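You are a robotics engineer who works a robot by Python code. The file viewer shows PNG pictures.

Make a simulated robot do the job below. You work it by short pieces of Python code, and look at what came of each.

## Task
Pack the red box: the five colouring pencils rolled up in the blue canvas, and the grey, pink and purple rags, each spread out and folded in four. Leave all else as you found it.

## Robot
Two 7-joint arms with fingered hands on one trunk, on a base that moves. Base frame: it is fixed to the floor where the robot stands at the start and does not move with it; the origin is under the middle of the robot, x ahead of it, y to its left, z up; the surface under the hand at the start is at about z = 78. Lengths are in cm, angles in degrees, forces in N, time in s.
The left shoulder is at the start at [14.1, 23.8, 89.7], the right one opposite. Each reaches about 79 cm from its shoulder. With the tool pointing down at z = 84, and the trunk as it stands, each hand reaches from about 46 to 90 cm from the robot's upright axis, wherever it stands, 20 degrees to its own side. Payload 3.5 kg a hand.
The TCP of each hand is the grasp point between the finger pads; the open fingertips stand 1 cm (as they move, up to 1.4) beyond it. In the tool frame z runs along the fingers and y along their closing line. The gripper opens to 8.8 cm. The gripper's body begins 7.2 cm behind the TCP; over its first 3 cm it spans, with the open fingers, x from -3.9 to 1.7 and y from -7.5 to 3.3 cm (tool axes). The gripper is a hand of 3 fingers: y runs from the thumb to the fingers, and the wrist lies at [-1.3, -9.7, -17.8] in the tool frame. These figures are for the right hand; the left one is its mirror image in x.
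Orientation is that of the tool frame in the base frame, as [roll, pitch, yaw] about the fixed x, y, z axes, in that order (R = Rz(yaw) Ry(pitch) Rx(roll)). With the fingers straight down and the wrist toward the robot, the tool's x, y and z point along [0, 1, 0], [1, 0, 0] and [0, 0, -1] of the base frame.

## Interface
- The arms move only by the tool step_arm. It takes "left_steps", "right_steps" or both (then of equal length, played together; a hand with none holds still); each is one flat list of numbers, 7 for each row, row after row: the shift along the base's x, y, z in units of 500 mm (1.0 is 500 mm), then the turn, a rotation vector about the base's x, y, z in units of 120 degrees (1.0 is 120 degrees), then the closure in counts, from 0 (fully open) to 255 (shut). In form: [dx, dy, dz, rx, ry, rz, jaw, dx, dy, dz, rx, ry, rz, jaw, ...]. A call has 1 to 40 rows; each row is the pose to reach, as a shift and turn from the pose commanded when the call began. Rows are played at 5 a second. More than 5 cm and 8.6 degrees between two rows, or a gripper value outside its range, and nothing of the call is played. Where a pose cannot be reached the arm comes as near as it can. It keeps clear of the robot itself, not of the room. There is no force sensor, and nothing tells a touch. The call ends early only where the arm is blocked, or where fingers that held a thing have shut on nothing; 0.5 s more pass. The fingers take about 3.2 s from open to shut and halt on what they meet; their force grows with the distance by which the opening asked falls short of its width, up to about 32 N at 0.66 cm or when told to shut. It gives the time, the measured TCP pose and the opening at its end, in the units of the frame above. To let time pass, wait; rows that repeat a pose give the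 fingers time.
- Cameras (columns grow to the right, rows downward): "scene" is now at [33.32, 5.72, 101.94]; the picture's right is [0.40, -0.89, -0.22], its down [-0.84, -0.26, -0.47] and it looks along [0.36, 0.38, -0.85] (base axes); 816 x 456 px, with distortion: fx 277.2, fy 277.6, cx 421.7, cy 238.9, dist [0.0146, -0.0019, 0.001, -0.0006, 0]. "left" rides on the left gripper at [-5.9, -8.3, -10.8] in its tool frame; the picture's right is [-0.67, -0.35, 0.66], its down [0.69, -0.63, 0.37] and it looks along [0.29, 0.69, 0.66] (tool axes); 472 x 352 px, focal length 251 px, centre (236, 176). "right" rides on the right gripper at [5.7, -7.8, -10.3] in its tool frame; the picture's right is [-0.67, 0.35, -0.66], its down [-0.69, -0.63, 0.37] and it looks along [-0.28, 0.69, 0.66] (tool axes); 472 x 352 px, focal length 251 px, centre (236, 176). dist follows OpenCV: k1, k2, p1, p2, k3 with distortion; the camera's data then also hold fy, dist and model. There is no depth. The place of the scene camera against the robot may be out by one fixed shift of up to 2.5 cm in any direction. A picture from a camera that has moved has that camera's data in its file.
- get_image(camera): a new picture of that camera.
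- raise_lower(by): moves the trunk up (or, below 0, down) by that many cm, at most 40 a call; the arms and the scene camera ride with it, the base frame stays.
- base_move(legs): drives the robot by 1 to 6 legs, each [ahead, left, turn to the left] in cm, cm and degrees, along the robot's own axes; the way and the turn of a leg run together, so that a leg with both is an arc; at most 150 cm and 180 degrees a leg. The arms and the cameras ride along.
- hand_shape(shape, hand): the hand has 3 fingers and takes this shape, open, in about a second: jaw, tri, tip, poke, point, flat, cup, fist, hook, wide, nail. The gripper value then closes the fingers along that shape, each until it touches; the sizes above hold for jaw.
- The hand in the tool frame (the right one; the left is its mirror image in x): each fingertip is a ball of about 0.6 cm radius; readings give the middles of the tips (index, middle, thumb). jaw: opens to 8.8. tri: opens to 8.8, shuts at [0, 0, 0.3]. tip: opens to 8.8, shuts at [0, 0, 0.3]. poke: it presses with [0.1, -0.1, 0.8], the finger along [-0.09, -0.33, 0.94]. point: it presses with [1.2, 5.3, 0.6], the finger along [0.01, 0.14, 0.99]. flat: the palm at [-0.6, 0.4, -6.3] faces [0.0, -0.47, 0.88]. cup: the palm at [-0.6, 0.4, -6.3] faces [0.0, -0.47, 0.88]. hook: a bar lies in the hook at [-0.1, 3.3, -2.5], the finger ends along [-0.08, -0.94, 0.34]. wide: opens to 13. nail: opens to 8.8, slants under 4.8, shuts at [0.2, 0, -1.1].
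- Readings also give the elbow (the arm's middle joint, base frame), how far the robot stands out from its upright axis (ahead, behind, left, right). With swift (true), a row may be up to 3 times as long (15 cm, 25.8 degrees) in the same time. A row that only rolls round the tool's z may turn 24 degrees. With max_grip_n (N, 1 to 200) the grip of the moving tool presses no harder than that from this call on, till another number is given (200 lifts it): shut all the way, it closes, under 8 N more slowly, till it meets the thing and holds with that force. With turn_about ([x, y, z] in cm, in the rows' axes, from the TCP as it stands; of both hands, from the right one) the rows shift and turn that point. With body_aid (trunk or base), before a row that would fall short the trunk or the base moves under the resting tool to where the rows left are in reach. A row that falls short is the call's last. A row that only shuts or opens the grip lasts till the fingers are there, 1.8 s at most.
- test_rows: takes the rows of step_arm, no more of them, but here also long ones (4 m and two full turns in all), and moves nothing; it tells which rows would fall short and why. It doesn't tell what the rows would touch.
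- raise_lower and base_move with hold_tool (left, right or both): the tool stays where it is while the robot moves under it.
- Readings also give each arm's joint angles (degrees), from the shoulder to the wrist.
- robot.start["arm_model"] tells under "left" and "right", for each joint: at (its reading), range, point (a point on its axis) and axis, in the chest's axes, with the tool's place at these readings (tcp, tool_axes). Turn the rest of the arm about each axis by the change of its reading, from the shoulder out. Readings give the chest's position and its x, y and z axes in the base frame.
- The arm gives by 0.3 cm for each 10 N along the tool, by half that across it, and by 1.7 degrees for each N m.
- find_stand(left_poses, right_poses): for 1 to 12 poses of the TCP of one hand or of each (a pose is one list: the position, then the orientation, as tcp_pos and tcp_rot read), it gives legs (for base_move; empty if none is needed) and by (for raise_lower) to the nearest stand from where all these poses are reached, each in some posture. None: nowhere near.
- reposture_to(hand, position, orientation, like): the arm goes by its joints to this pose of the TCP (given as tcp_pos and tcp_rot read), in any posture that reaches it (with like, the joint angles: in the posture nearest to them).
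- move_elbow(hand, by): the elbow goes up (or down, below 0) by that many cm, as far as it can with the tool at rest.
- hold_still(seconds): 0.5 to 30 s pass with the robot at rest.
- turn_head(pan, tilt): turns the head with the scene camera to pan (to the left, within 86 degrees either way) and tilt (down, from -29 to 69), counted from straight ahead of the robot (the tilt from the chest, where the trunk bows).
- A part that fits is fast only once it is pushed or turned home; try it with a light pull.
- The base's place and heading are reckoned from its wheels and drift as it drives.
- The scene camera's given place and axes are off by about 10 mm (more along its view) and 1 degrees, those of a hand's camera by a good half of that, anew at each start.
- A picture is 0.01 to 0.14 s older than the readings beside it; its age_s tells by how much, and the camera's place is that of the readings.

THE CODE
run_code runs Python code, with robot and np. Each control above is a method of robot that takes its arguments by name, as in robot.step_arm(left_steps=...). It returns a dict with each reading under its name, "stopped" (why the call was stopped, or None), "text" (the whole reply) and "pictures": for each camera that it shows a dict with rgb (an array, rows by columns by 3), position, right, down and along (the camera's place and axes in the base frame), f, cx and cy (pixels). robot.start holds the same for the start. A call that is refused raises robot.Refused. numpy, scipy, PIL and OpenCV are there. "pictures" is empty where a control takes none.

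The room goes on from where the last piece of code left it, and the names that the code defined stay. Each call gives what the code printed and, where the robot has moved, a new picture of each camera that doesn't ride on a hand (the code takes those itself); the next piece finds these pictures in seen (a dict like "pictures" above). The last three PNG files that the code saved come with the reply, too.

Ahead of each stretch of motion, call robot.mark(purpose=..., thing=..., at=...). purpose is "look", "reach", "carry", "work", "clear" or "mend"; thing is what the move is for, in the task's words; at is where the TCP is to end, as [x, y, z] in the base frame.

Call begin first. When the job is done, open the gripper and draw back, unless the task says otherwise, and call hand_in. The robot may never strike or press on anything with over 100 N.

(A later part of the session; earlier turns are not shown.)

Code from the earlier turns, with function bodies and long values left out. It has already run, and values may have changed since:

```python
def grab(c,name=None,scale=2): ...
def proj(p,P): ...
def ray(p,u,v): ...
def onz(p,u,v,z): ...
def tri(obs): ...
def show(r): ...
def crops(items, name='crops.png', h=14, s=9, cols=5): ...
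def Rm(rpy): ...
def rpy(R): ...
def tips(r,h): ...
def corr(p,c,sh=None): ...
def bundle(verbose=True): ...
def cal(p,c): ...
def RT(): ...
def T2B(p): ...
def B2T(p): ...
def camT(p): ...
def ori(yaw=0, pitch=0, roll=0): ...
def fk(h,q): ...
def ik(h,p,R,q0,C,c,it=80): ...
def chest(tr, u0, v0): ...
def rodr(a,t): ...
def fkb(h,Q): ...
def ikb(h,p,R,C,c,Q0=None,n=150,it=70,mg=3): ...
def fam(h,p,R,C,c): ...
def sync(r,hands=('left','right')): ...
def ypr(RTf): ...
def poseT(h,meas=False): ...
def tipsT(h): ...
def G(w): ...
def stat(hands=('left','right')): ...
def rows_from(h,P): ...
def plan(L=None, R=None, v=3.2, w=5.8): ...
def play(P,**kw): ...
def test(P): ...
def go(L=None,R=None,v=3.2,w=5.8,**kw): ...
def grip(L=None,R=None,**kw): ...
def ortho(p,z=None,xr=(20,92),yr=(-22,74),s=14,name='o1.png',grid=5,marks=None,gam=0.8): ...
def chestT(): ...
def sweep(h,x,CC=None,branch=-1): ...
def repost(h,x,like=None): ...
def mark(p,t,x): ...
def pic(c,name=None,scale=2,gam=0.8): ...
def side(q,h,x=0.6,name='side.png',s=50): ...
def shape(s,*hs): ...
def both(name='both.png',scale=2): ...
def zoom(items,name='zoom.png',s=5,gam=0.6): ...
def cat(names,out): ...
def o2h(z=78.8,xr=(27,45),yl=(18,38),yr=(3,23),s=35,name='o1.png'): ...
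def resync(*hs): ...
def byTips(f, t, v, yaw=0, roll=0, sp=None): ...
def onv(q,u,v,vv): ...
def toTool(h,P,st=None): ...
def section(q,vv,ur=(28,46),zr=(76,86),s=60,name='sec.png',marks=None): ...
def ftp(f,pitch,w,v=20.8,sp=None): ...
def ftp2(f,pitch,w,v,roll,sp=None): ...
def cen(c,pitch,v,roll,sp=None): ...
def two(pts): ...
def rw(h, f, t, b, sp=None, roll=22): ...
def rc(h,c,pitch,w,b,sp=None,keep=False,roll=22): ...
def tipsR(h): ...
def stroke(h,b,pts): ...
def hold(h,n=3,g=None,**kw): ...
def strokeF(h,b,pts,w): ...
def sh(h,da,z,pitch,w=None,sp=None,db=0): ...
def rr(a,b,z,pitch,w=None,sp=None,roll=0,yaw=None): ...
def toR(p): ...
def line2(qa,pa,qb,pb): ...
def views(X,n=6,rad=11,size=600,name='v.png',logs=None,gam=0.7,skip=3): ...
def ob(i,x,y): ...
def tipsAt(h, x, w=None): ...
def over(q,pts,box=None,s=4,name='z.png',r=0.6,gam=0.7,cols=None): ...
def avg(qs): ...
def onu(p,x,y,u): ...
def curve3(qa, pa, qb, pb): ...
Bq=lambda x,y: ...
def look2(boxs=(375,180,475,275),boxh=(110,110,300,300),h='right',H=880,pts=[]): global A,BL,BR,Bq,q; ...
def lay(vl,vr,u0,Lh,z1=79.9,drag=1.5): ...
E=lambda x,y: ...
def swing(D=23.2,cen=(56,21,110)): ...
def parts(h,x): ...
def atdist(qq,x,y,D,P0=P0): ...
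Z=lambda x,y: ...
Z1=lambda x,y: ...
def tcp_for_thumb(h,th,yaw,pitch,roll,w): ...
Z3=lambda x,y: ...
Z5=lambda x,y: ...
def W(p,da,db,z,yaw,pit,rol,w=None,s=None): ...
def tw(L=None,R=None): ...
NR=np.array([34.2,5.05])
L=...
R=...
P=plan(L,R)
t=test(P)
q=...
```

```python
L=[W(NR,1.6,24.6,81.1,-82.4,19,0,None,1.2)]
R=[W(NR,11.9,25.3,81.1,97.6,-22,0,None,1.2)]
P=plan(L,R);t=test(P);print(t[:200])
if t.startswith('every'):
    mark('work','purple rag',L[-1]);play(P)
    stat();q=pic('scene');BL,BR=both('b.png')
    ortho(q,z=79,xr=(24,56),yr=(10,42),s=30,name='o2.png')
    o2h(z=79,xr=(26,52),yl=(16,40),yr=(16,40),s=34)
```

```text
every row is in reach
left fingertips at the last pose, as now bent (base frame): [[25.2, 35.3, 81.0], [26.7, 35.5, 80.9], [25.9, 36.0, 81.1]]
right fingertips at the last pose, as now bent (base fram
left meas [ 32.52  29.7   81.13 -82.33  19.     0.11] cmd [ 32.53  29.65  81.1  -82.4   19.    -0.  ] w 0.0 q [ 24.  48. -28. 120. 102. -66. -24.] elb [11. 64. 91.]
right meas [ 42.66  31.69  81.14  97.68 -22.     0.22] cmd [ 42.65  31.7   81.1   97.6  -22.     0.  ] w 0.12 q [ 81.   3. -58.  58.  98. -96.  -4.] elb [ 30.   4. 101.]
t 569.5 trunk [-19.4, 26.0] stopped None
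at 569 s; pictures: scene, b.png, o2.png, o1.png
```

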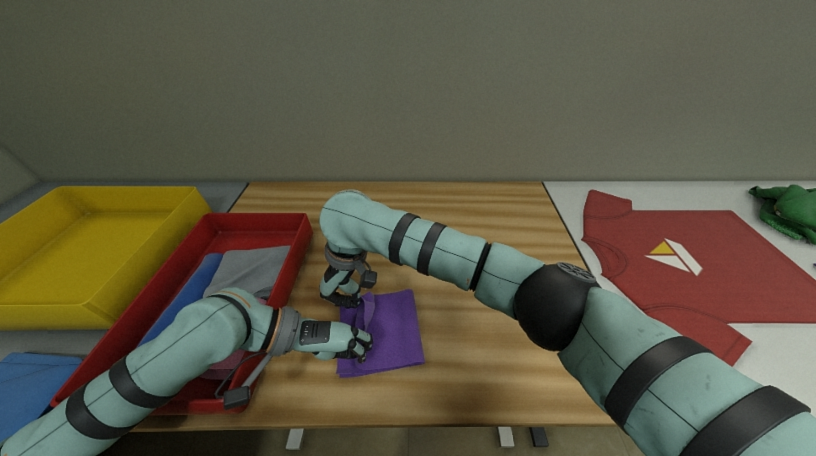

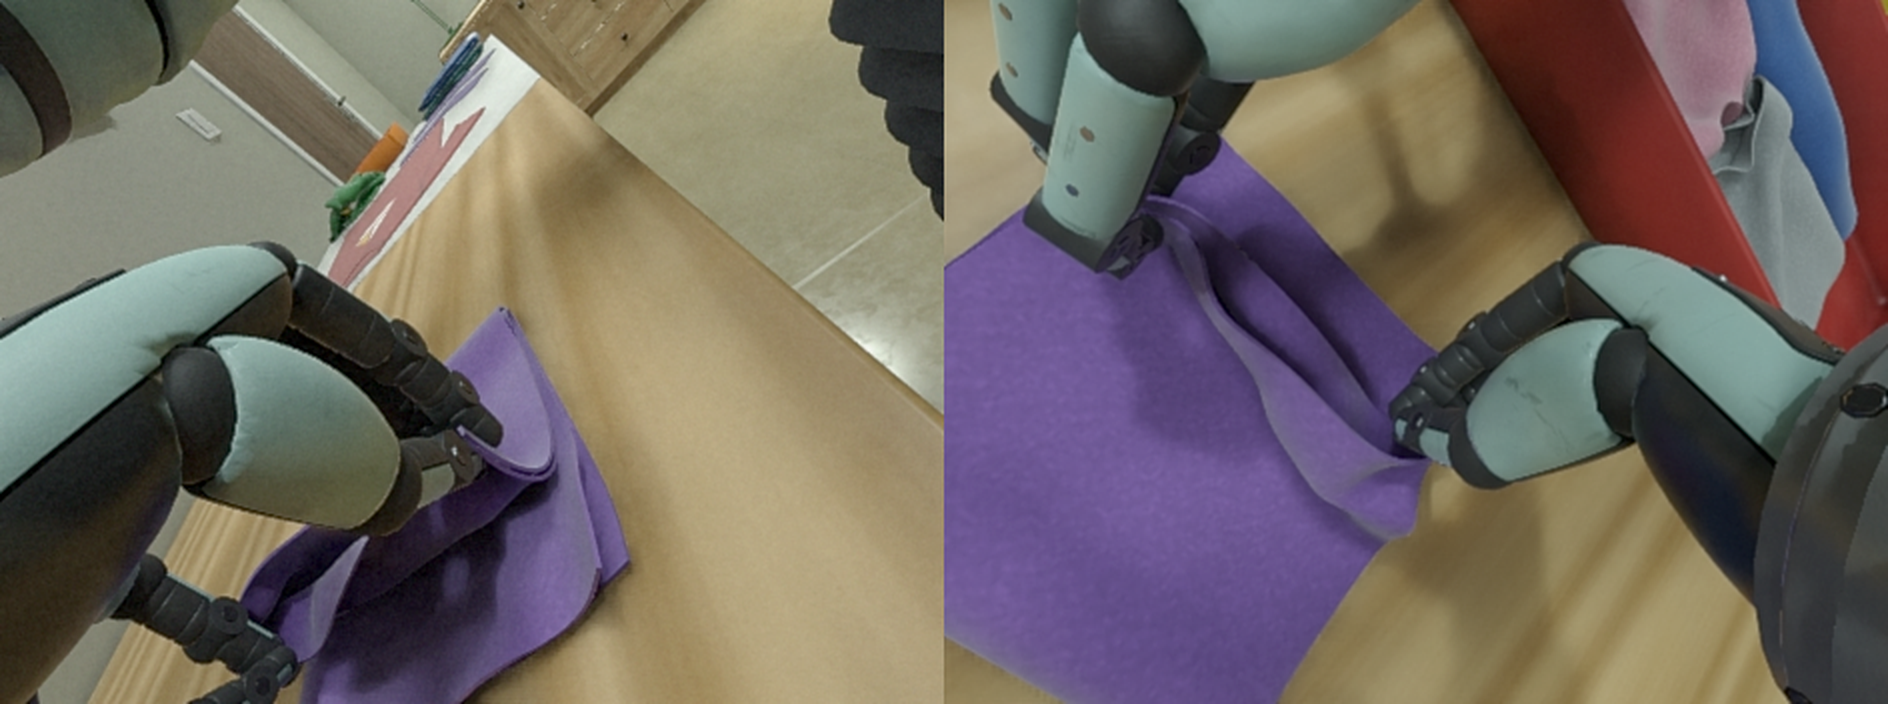

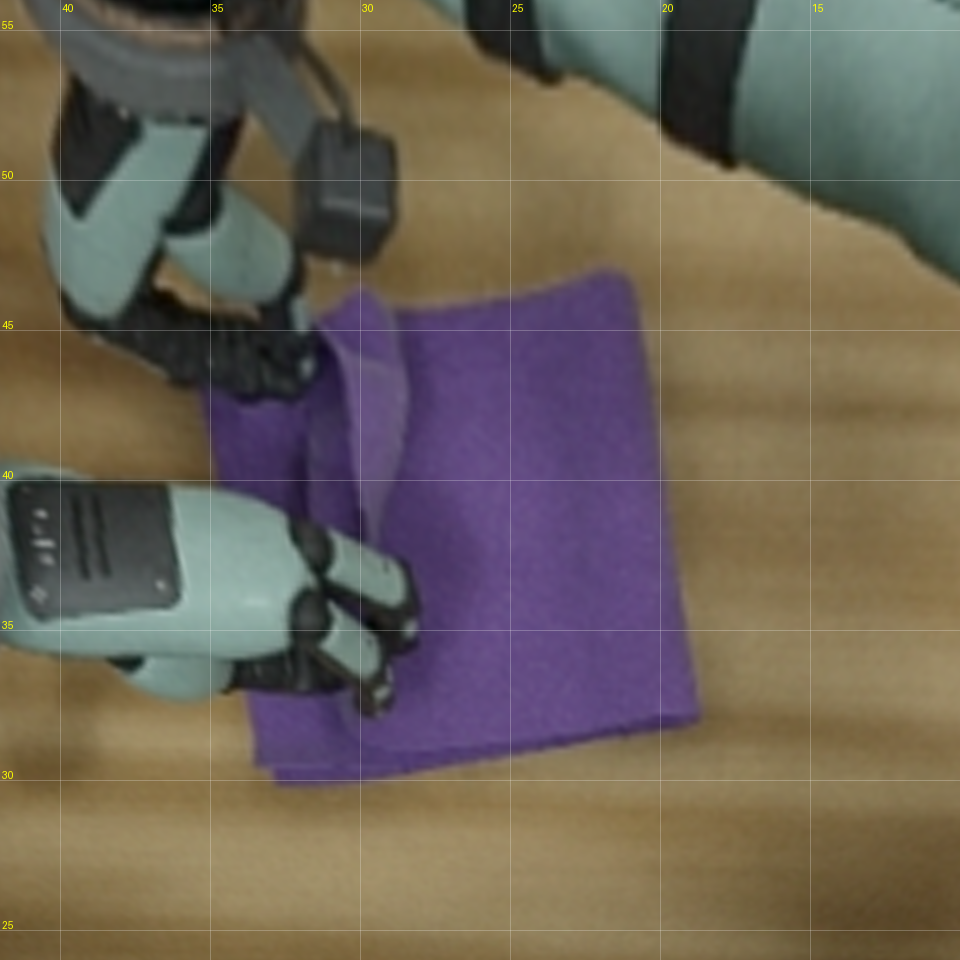

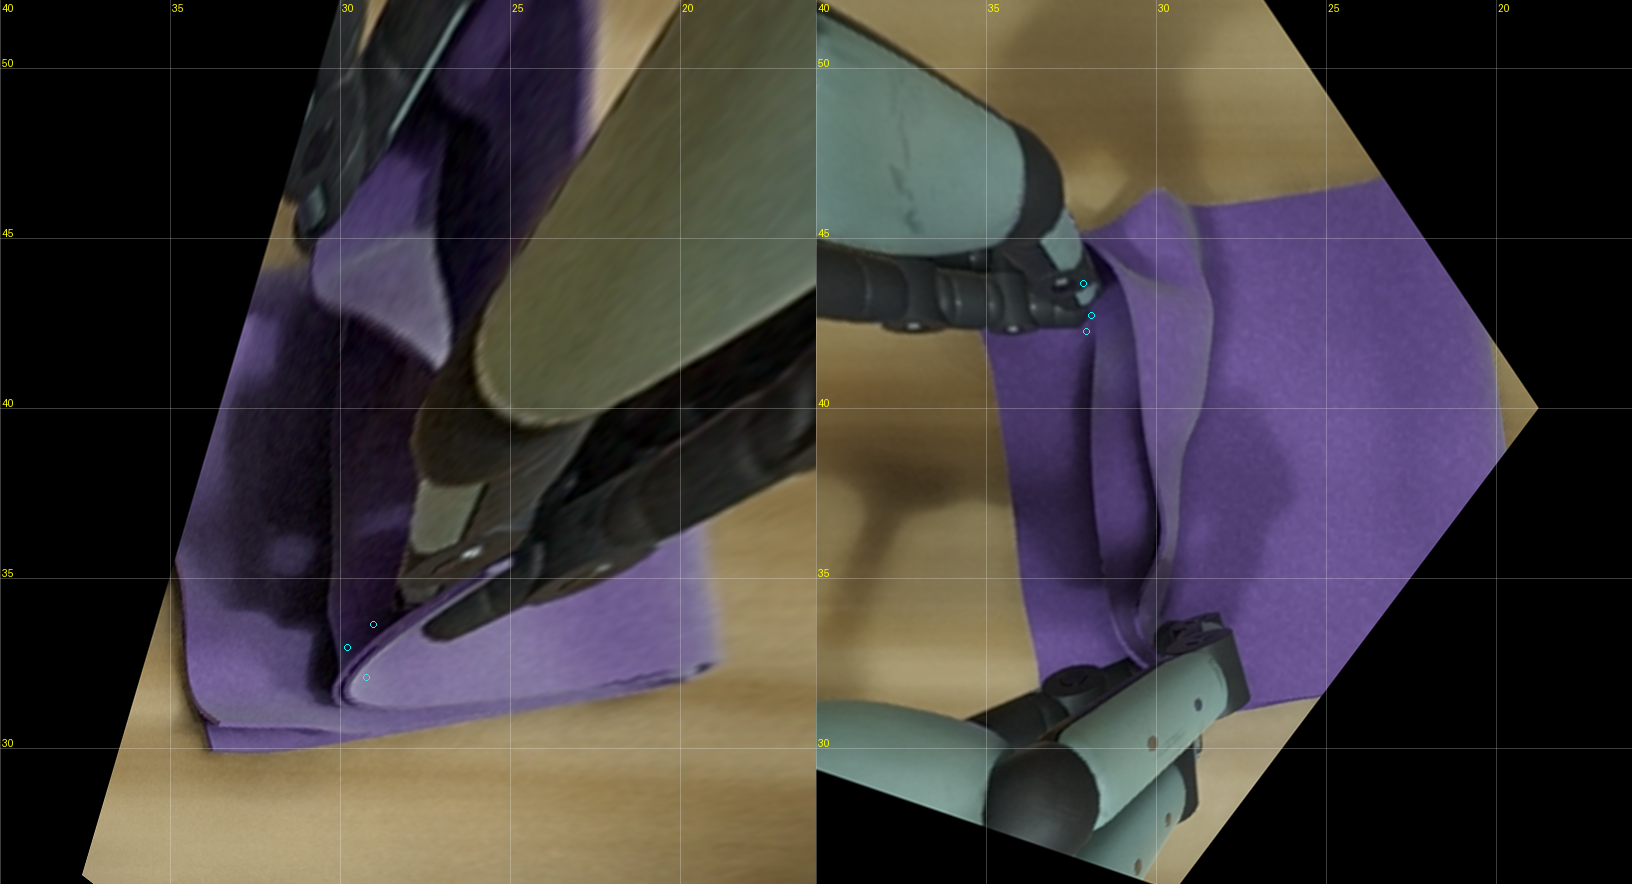

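```python
L=[W(NR,1.6,24.7,81.1,-82.4,17,0,2.4,1.2),W(NR,1.7,27,80.6,-82.4,9,0,2.4,1.2),W(NR,1.7,29.4,80.4,-82.4,2,0,2.4,1.2),W(NR,2.2,29.8,82.5,-82.4,0,0,2.6,1.8),W(NR,3.5,28.5,85,-82.4,0,0,2.8,2.2)]
R=[W(NR,11.9,25.9,81.1,97.6,-19,0,2.0,1.2),W(NR,11.9,27.8,80.5,97.6,-10,0,2.0,1.2),W(NR,11.9,29.8,80.3,97.6,-4,0,2.0,1.2),W(NR,12.2,30,82.5,97.6,-3,0,2.2,1.8),W(NR,14,28,85.5,97.6,-3,0,2.4,2.2)]
for l,r in zip(L,R):print(tipsAt('left',l).round(1).tolist(),tipsAt('right',r).round(1).tolist())
print(parts('left',L[2]),parts('right',R[2]))
P=plan(L,R);t=test(P);print(t[:200])
if t.startswith('every'):
    mark('work','purple rag',L[2]);play(P)
    stat();q=pic('scene');BL,BR=both('b.png')
    ortho(q,z=79,xr=(24,56),yr=(10,42),s=30,name='o2.png')
    o2h(z=79,xr=(26,52),yl=(16,40),yr=(16,40),s=34)
```

```text
[[32.3, 27.9, 81.3], [33.7, 28.1, 81.4], [32.3, 31.4, 80.3]] [[41.9, 33.6, 80.3], [43.3, 33.8, 80.3], [42.8, 30.7, 81.4]]
[[32.1, 30.2, 80.6], [33.5, 30.4, 80.6], [32.1, 33.8, 80.1]] [[41.6, 35.6, 79.9], [43.1, 35.8, 79.9], [42.5, 32.5, 80.5]]
[[31.7, 32.6, 80.2], [33.2, 32.8, 80.2], [31.8, 36.2, 80.1]] [[41.3, 37.7, 79.9], [42.8, 37.8, 79.9], [42.3, 34.5, 80.2]]
[[32.2, 32.9, 82.2], [33.6, 33.1, 82.2], [32.2, 36.8, 82.2]] [[41.6, 38.0, 82.1], [43.0, 38.2, 82.1], [42.6, 34.7, 82.3]]
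[[33.7, 31.7, 84.7], [35.1, 31.9, 84.7], [33.6, 35.8, 84.8]] [[43.6, 36.4, 85.1], [45.1, 36.6, 85.1], [44.6, 32.8, 85.3]]
{'cam': [25.0, 42.2, 90.9], 'wrist': [31.9, 44.8, 97.9], 'b1': [36.3, 31.9, 87.7], 'b2': [34.8, 42.6, 87.3], 'b3': [29.3, 41.9, 87.3], 'thb': [29.2, 40.0, 85.2], 'pip': [34.7, 29.4, 84.6]} {'cam': [37.3, 28.4, 91.1], 'wrist': [44.5, 28.0, 98.7], 'b1': [45.4, 40.4, 87.3], 'b2': [46.8, 29.8, 88.0], 'b3': [41.3, 29.0, 88.0], 'thb': [40.8, 30.6, 85.7], 'pip': [43.3, 42.1, 83.9]}
every row is in reach
left fingertips at the last pose, as now bent (base frame): [[25.7, 39.6, 84.8], [27.2, 39.8, 84.6], [26.4, 40.3, 85.0]]
right fingertips at the last pose, as now bent (base fram
left meas [ 33.82  33.83  85.02 -82.2    0.4   -0.1 ] cmd [ 33.9   33.76  85.   -82.4   -0.     0.  ] w 2.81 q [ 40.  59. -34. 124. 105. -80.  -2.] elb [17. 66. 98.]
right meas [44.37 34.65 85.55 97.61 -3.2   0.1 ] cmd [44.37 34.66 85.5  97.6  -3.    0.  ] w 2.18 q [ 78.   5. -48.  60. 100. -87. -14.] elb [ 30.   3. 101.]
t 572.2 trunk [-19.4, 26.0] stopped None
at 572 s; pictures: scene, b.png, o2.png, o1.png
```

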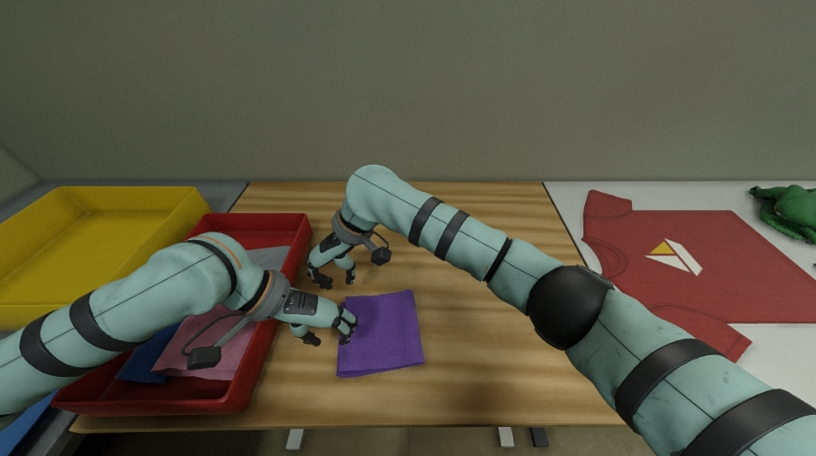

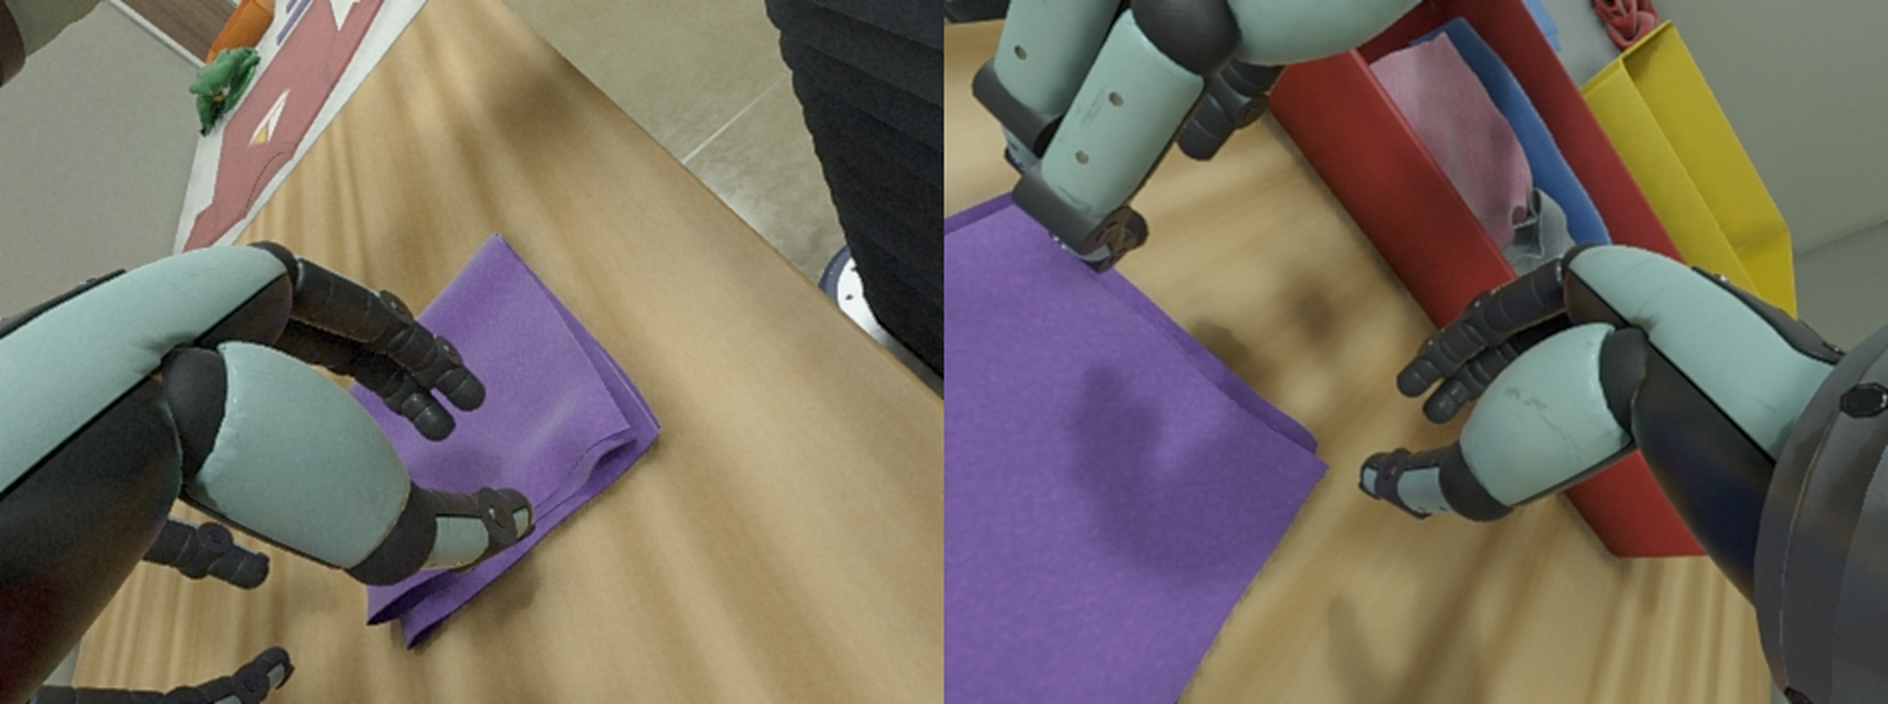

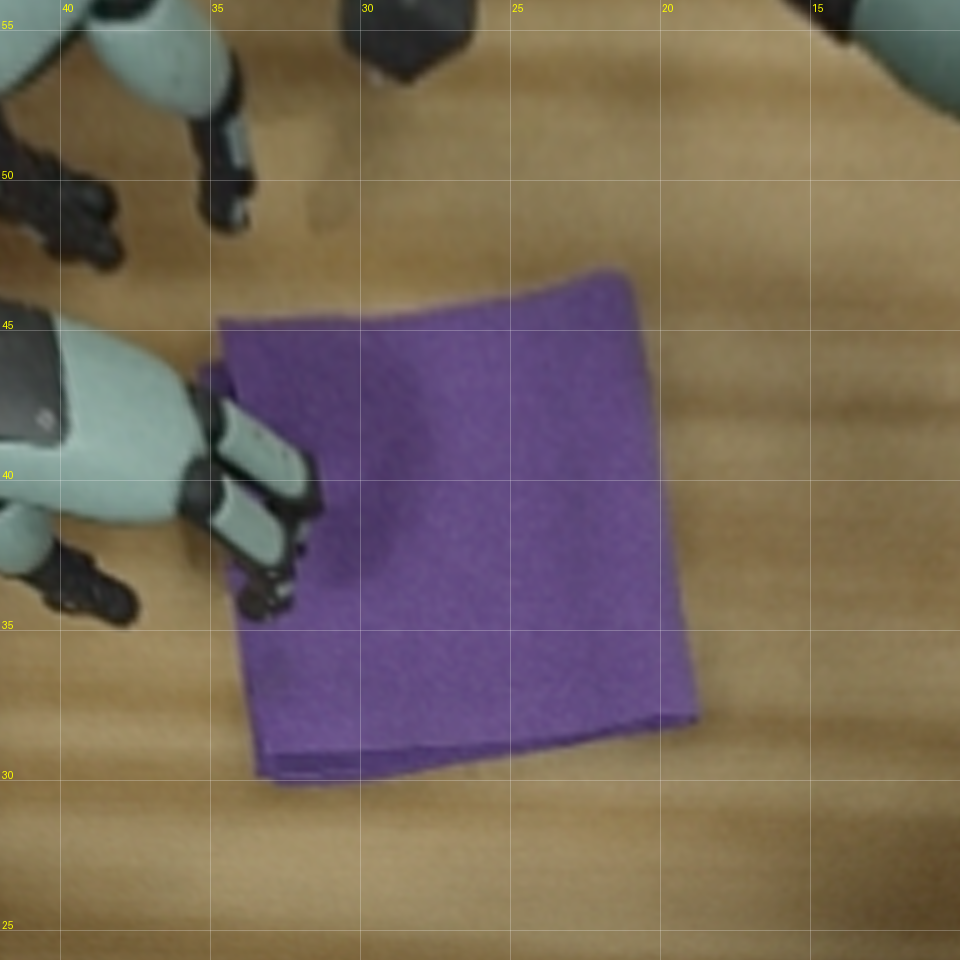

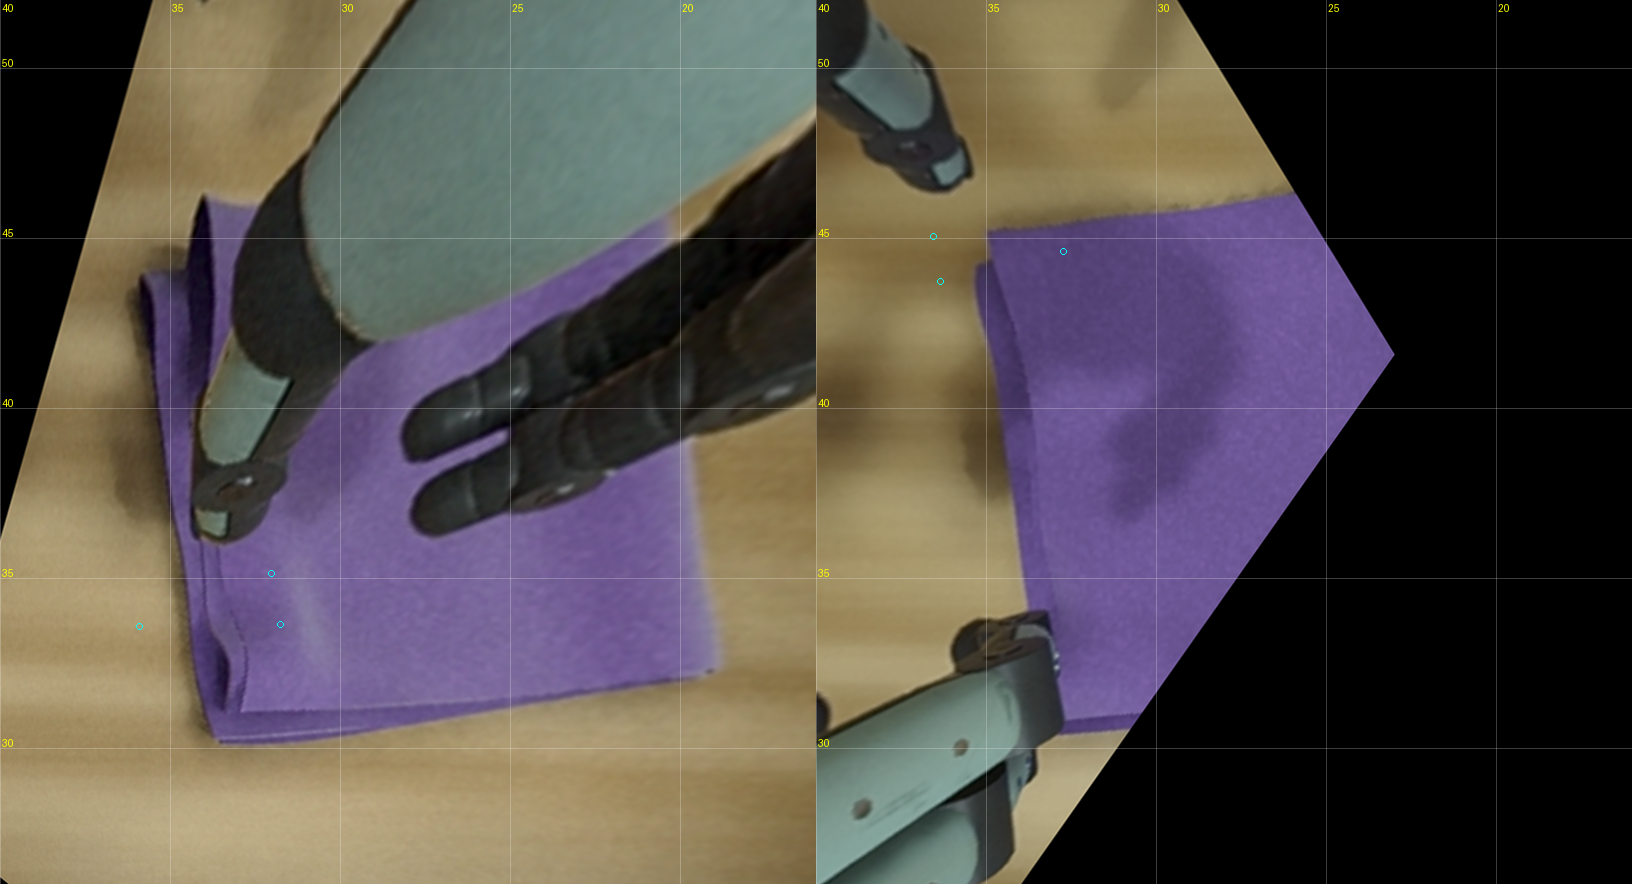

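```python
C=np.array([39.3,19.85])
L=[(36.5,28,85,-82,-2,0,2.8),W(C,-.2,1.3,81.8,-81.5,-5,0,2.8,2.4)]
R=[(46,20,89,80,-2,0,2.6),(46,2,91,45,4,0,2.8)]
P=plan(L,R,w=6.5);t=test(P);print(t[:200])
if t.startswith('every'):
    mark('reach','purple rag',L[-1]);play(P)
    stat();q=pic('scene');BL,BR=both('b.png')
    o2h(z=78.8,xr=(28,50),yl=(14,36),yr=(14,36),s=38)
    print(tipsT('left'))
    ortho(q,z=80.5,xr=(22,68),yr=(42,74),s=22,name='o2.png')
```

```text
every row is in reach
left fingertips at the last pose, as now bent (base frame): [[33.8, 26.8, 81.3], [35.2, 27.4, 81.3], [32.8, 30.8, 81.7]]
right fingertips at the last pose, as now bent (base fram
left meas [ 38.89  21.18  81.79 -81.3   -5.1    0.  ] cmd [ 38.93  21.11  81.8  -81.5   -5.     0.  ] w 2.81 q [ 57.  35. -49. 105.  92. -86.  10.] elb [25. 54. 96.]
right meas [46.05  1.98 91.09 44.79  4.1   0.1 ] cmd [46.  2. 91. 45.  4.  0.] w 2.54 q [ 48.  59. -29. 114.  90. -78.  30.] elb [ 20. -27. 101.]
t 575.7 trunk [-19.4, 26.0] stopped None
[[38.72 19.15 81.26]
 [40.23 19.41 81.32]
 [38.61 23.26 81.67]]
at 576 s; pictures: scene, b.png, o1.png, o2.png
```

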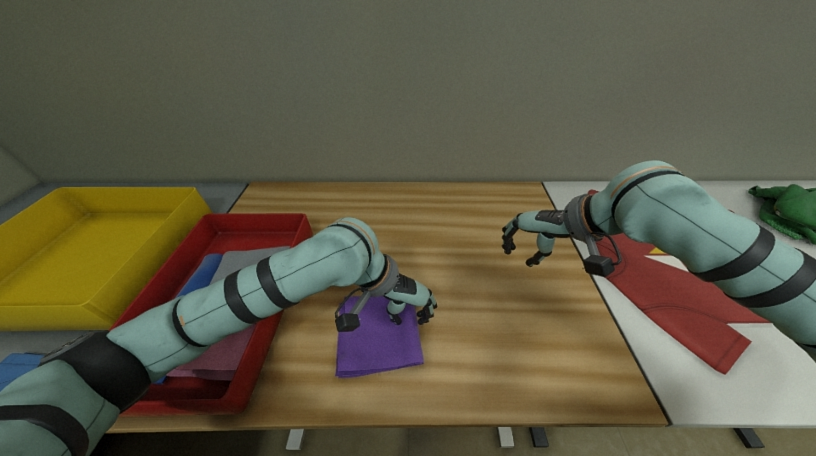

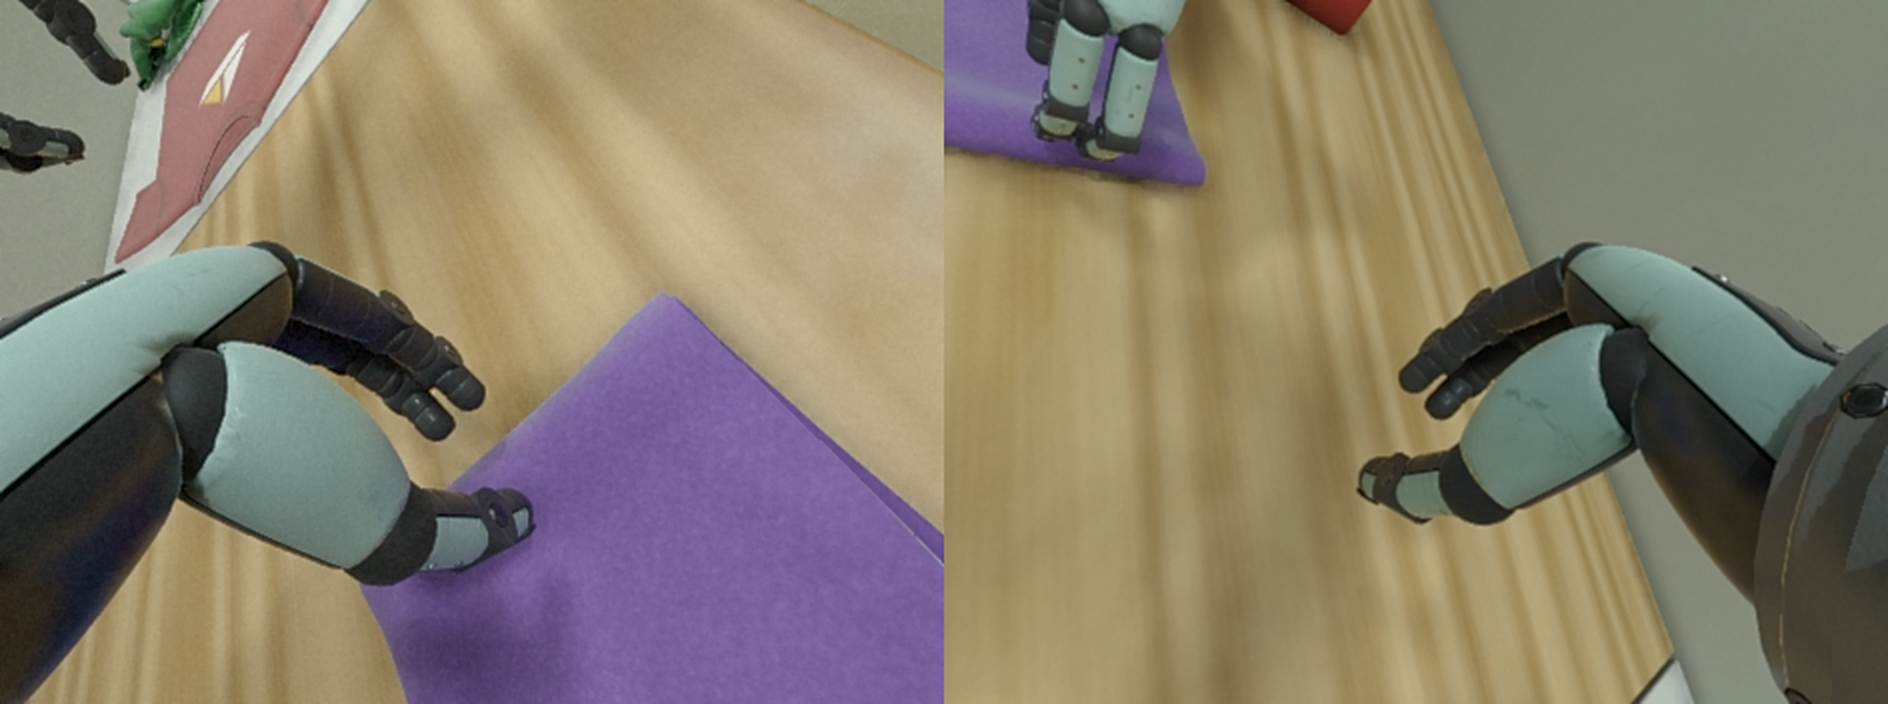

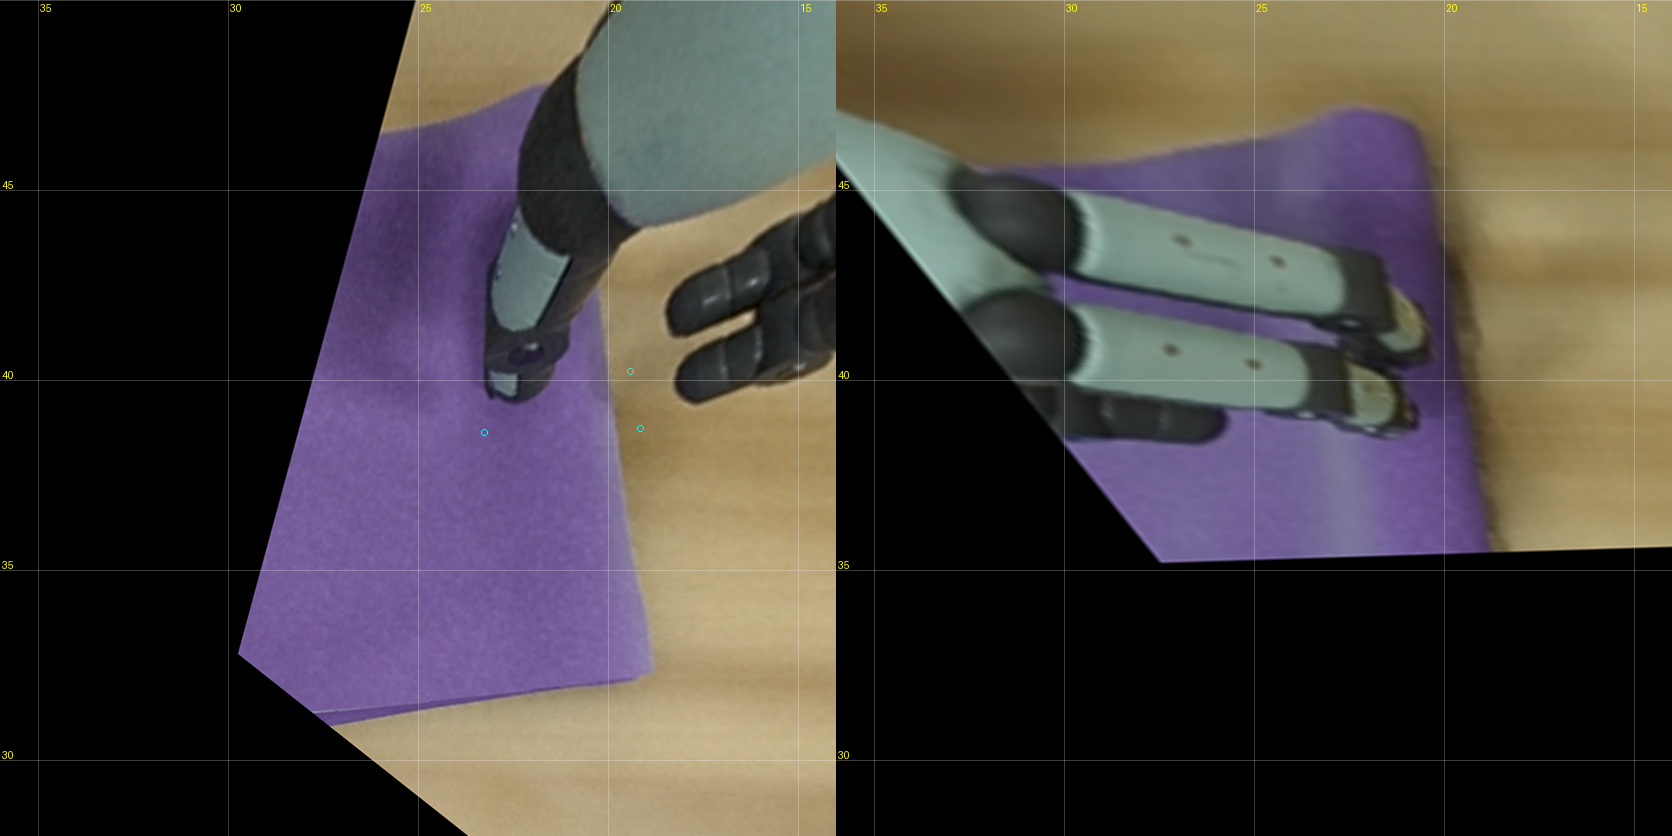

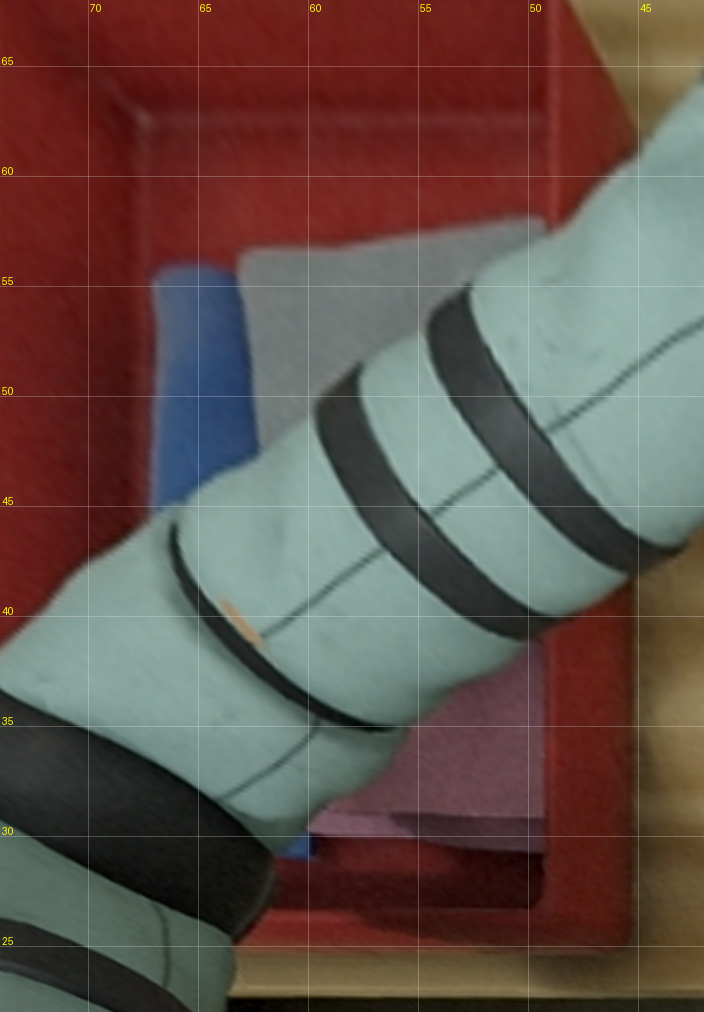

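```python
mark('reach','purple rag',W(C,-.1,1.0,78.72,0,0,0))
go([W(C,-.1,.95,79.8,-81.5,-5,0,2.8,1.5),W(C,-.1,.95,78.75,-81.5,-5,0,2.8,.7)])
print(tipsT('left'))
go([W(C,-.1,1.55,78.75,-81.5,-6,0,1.6)],max_grip_n=20)
print(tipsT('left'))
grip(L=0,max_grip_n=20)
stat(['left'])
mark('carry','purple rag',W(C,0,4,85,0,0,0))
go([W(C,-.1,1.8,80.3,-81.5,-7,0,None,1.0),W(C,0,4,85,-81.5,-9,0,None,1.8)])
stat(['left']);BL,BR=both('b.png')
```

```text
[[38.78 18.83 78.67]
 [40.31 19.05 78.68]
 [38.74 22.83 78.99]]
[[38.74 20.27 78.74]
 [40.03 20.39 78.77]
 [38.92 21.54 79.07]]
left meas [ 38.94  21.32  79.01 -81.29  -5.5    0.1 ] cmd [ 39.    21.37  78.75 -81.5   -6.     0.  ] w 0.97 q [ 54.  33. -49. 102.  88. -84.   7.] elb [24. 54. 94.]
t 578.3 trunk [-19.4, 26.0] stopped None
left meas [ 38.76  23.89  84.99 -81.3   -8.6    0.  ] cmd [ 38.77  23.81  85.   -81.5   -9.     0.  ] w 0.62 q [ 61.  40. -48. 108.  99. -91.  15.] elb [26. 56. 98.]
t 579.9 trunk [-19.4, 26.0] stopped None
at 580 s; pictures: scene, b.png
```

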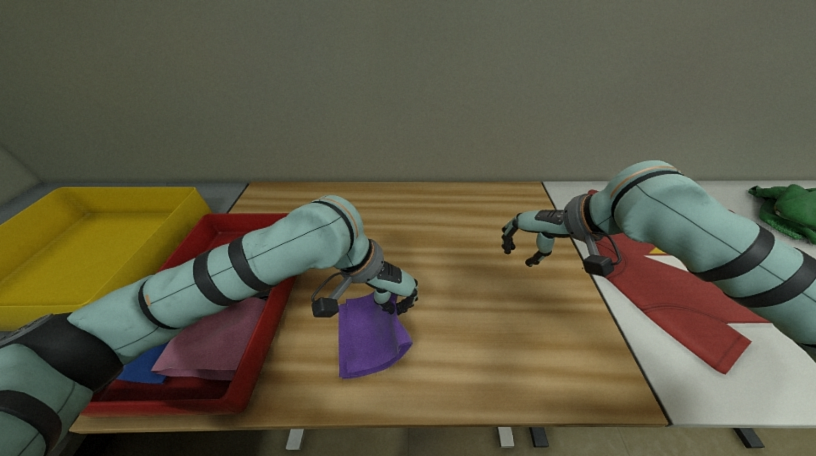

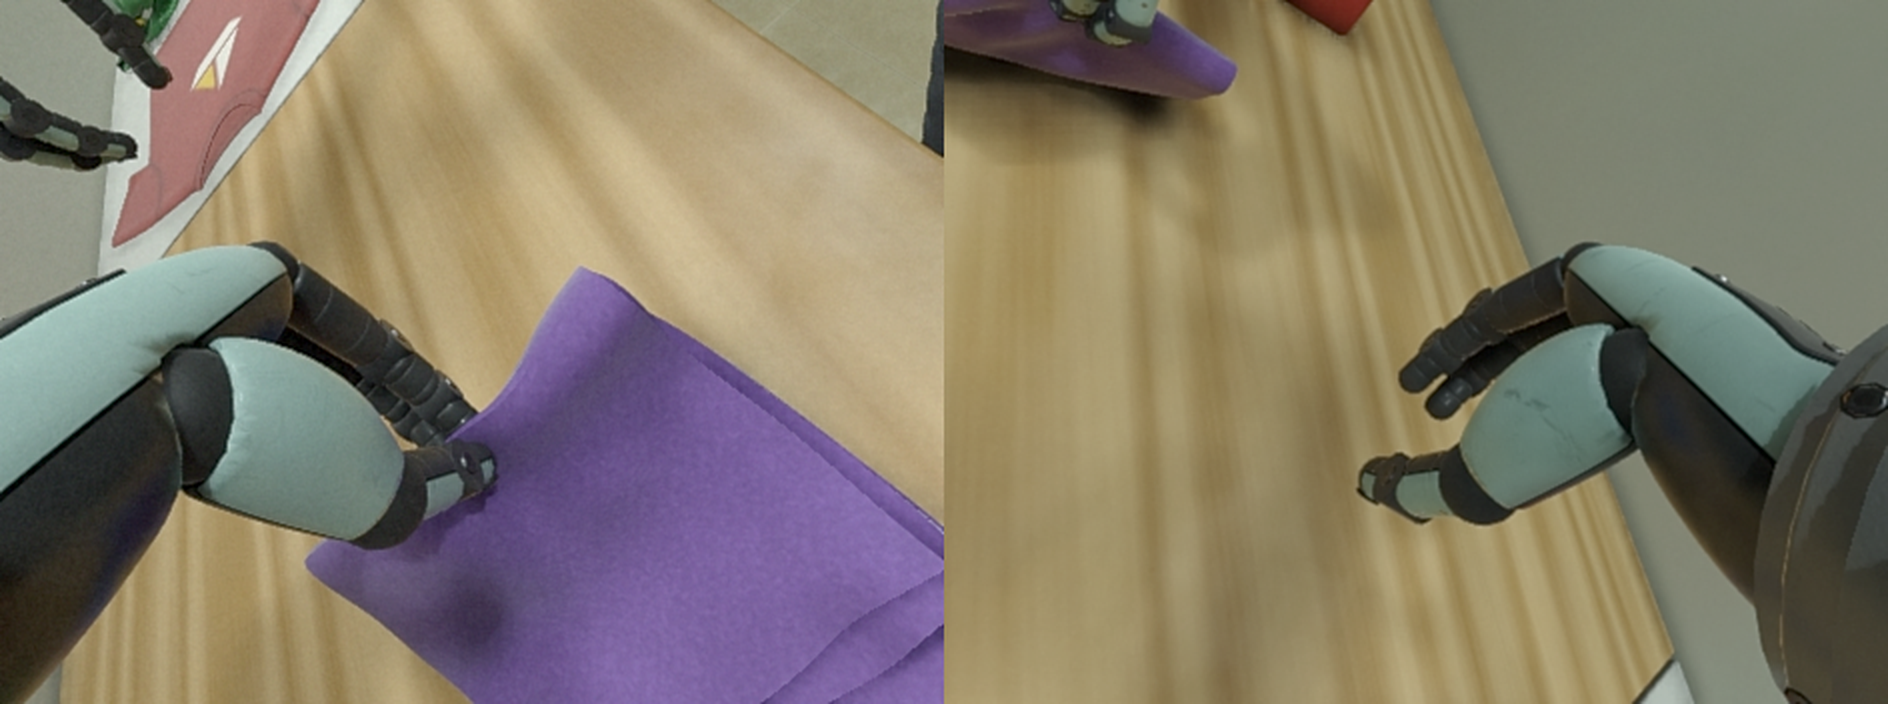

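```python
L=[(39.5,28,93,-76,-10,0,None,2.6),(44,37,100.5,-52,-12,0,None),(51,50,101,-20,-12,0,None),(53.5,55.3,97.5,-8,-14,0,None,2.2)]
P=plan(L);t=test(P);print(t[:200])
if t.startswith('every'):
    mark('carry','purple rag',L[-1]);play(P)
    stat(['left']);q=pic('scene');BL,BR=both('b.png')
    zoom([(q,(150,150,350,330))],'z.png',6)
```

```text
every row is in reach
left fingertips at the last pose, as now bent (base frame): [[41.4, 65.3, 97.0], [41.3, 66.3, 97.1], [40.3, 65.5, 97.6]]
left meas [ 53.45  55.36  97.51  -8.05 -13.9    0.21] cmd [ 53.5  55.3  97.5  -8.  -14.    0. ] w 0.62 q [ 72.  71. -44.  82. 108. -96.  46.] elb [ 22.  67. 111.]
t 584.5 trunk [-19.4, 26.0] stopped None
at 585 s; pictures: scene, b.png, z.png
```

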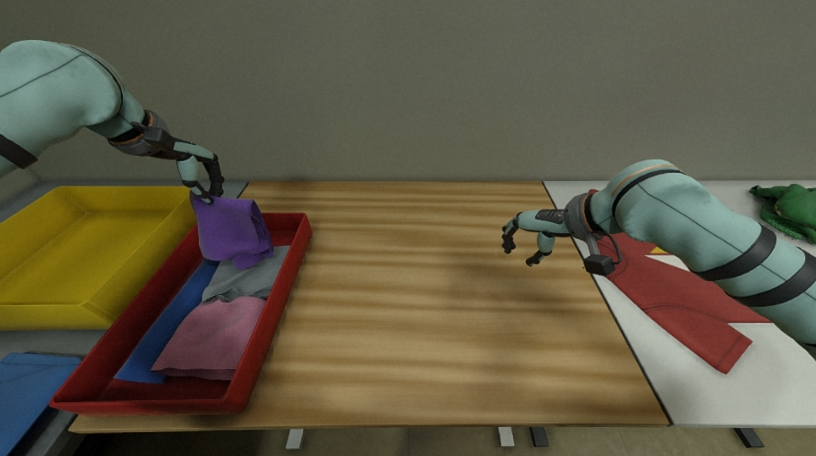

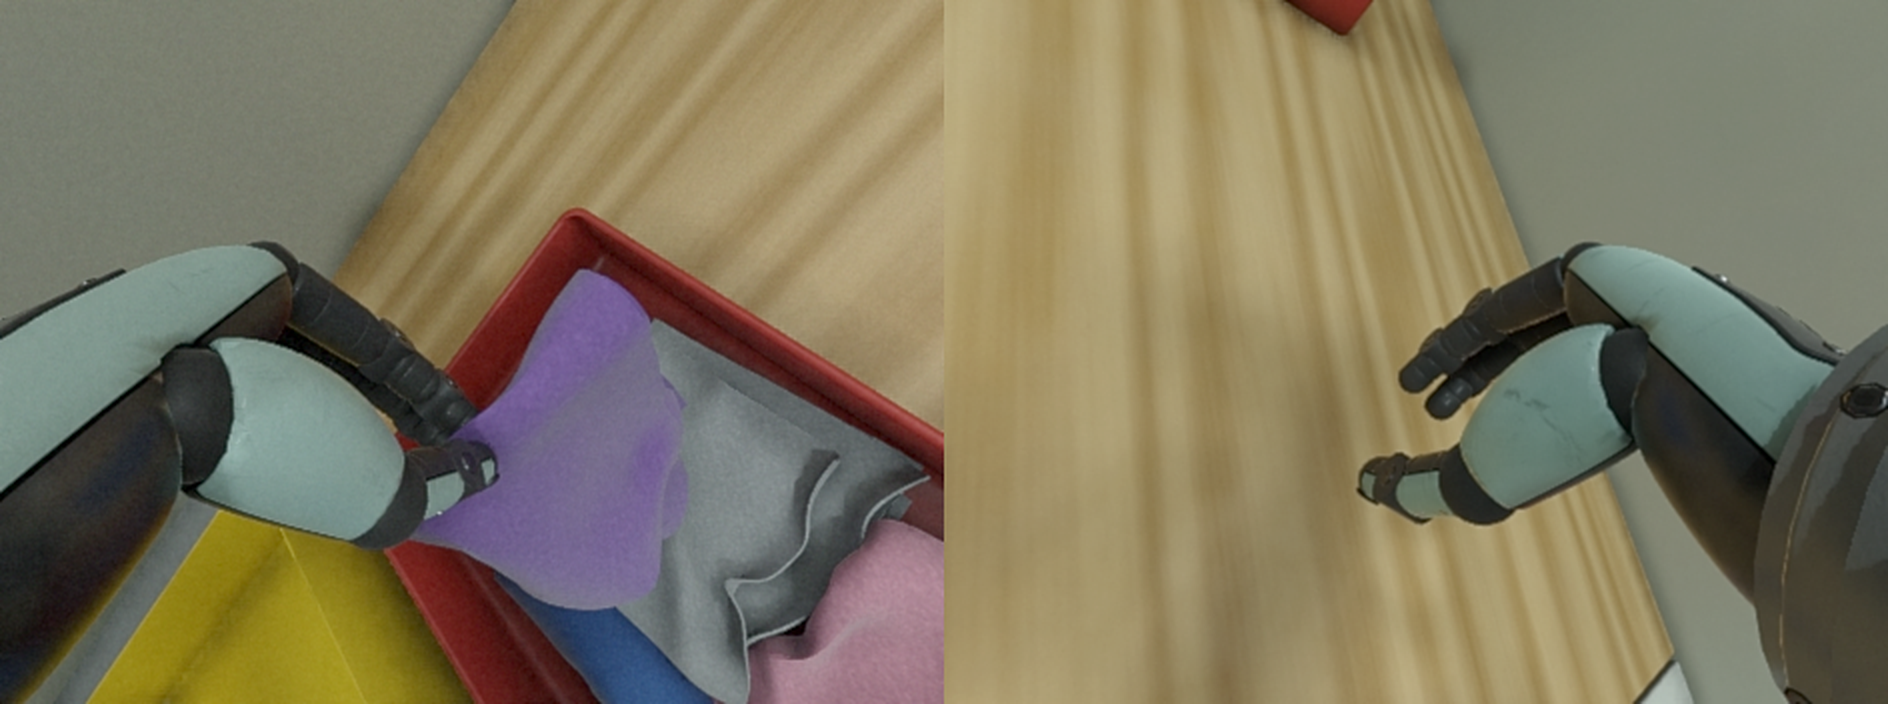

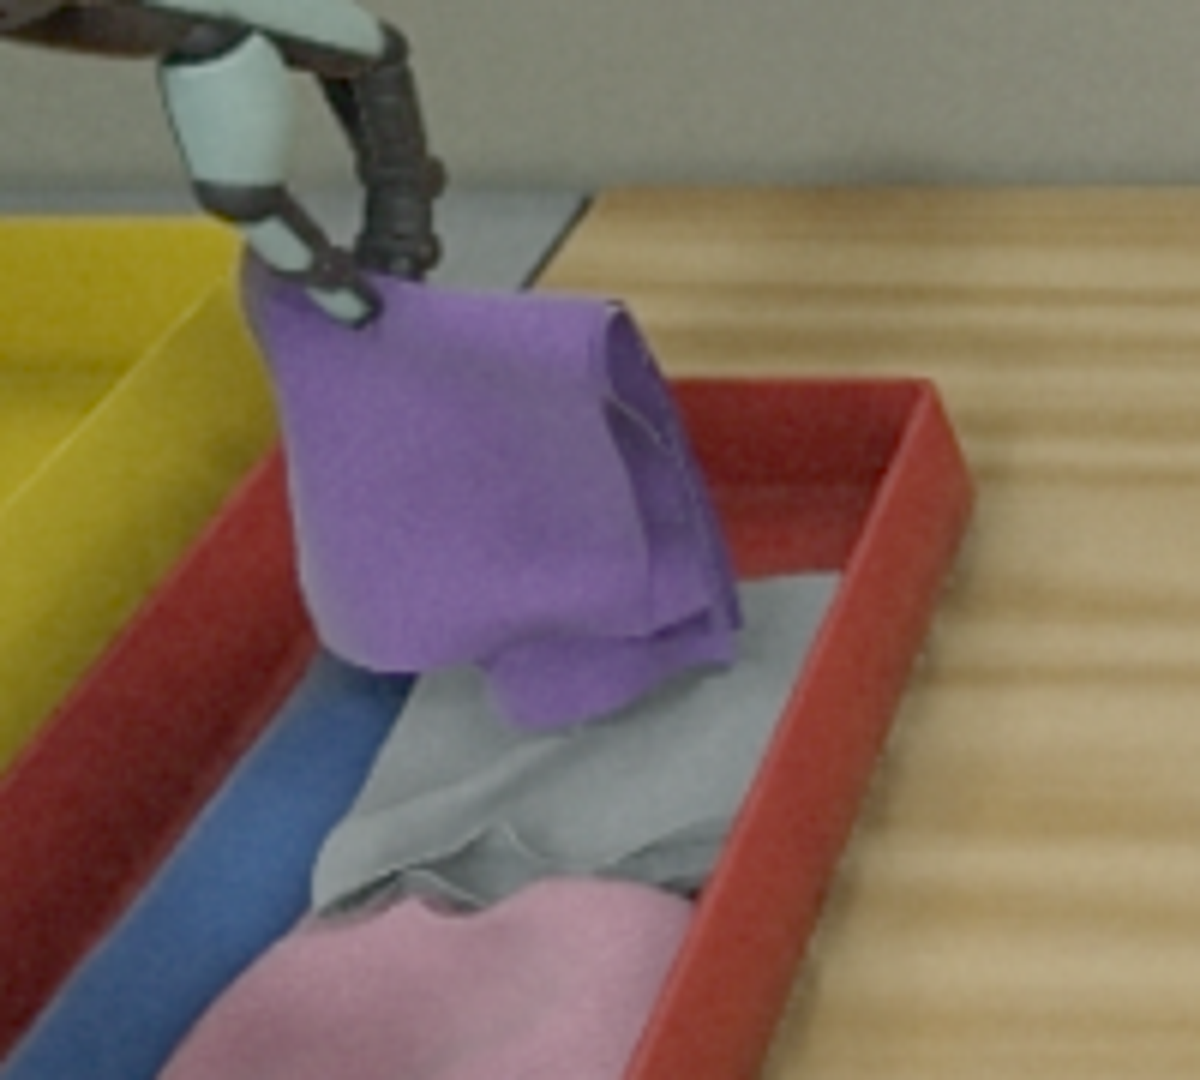

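```python
zoom([(BL,(280,140,472,352))],'z.png',6)
ortho(BL,z=80.7,xr=(36,66),yr=(44,70),s=34,name='oL.png');ortho(q,z=80.7,xr=(36,66),yr=(44,70),s=34,name='oR.png');cat(['oL.png','oR.png'],'o1.png')
```

```text
at 585 s; pictures: z.png, o1.png
```

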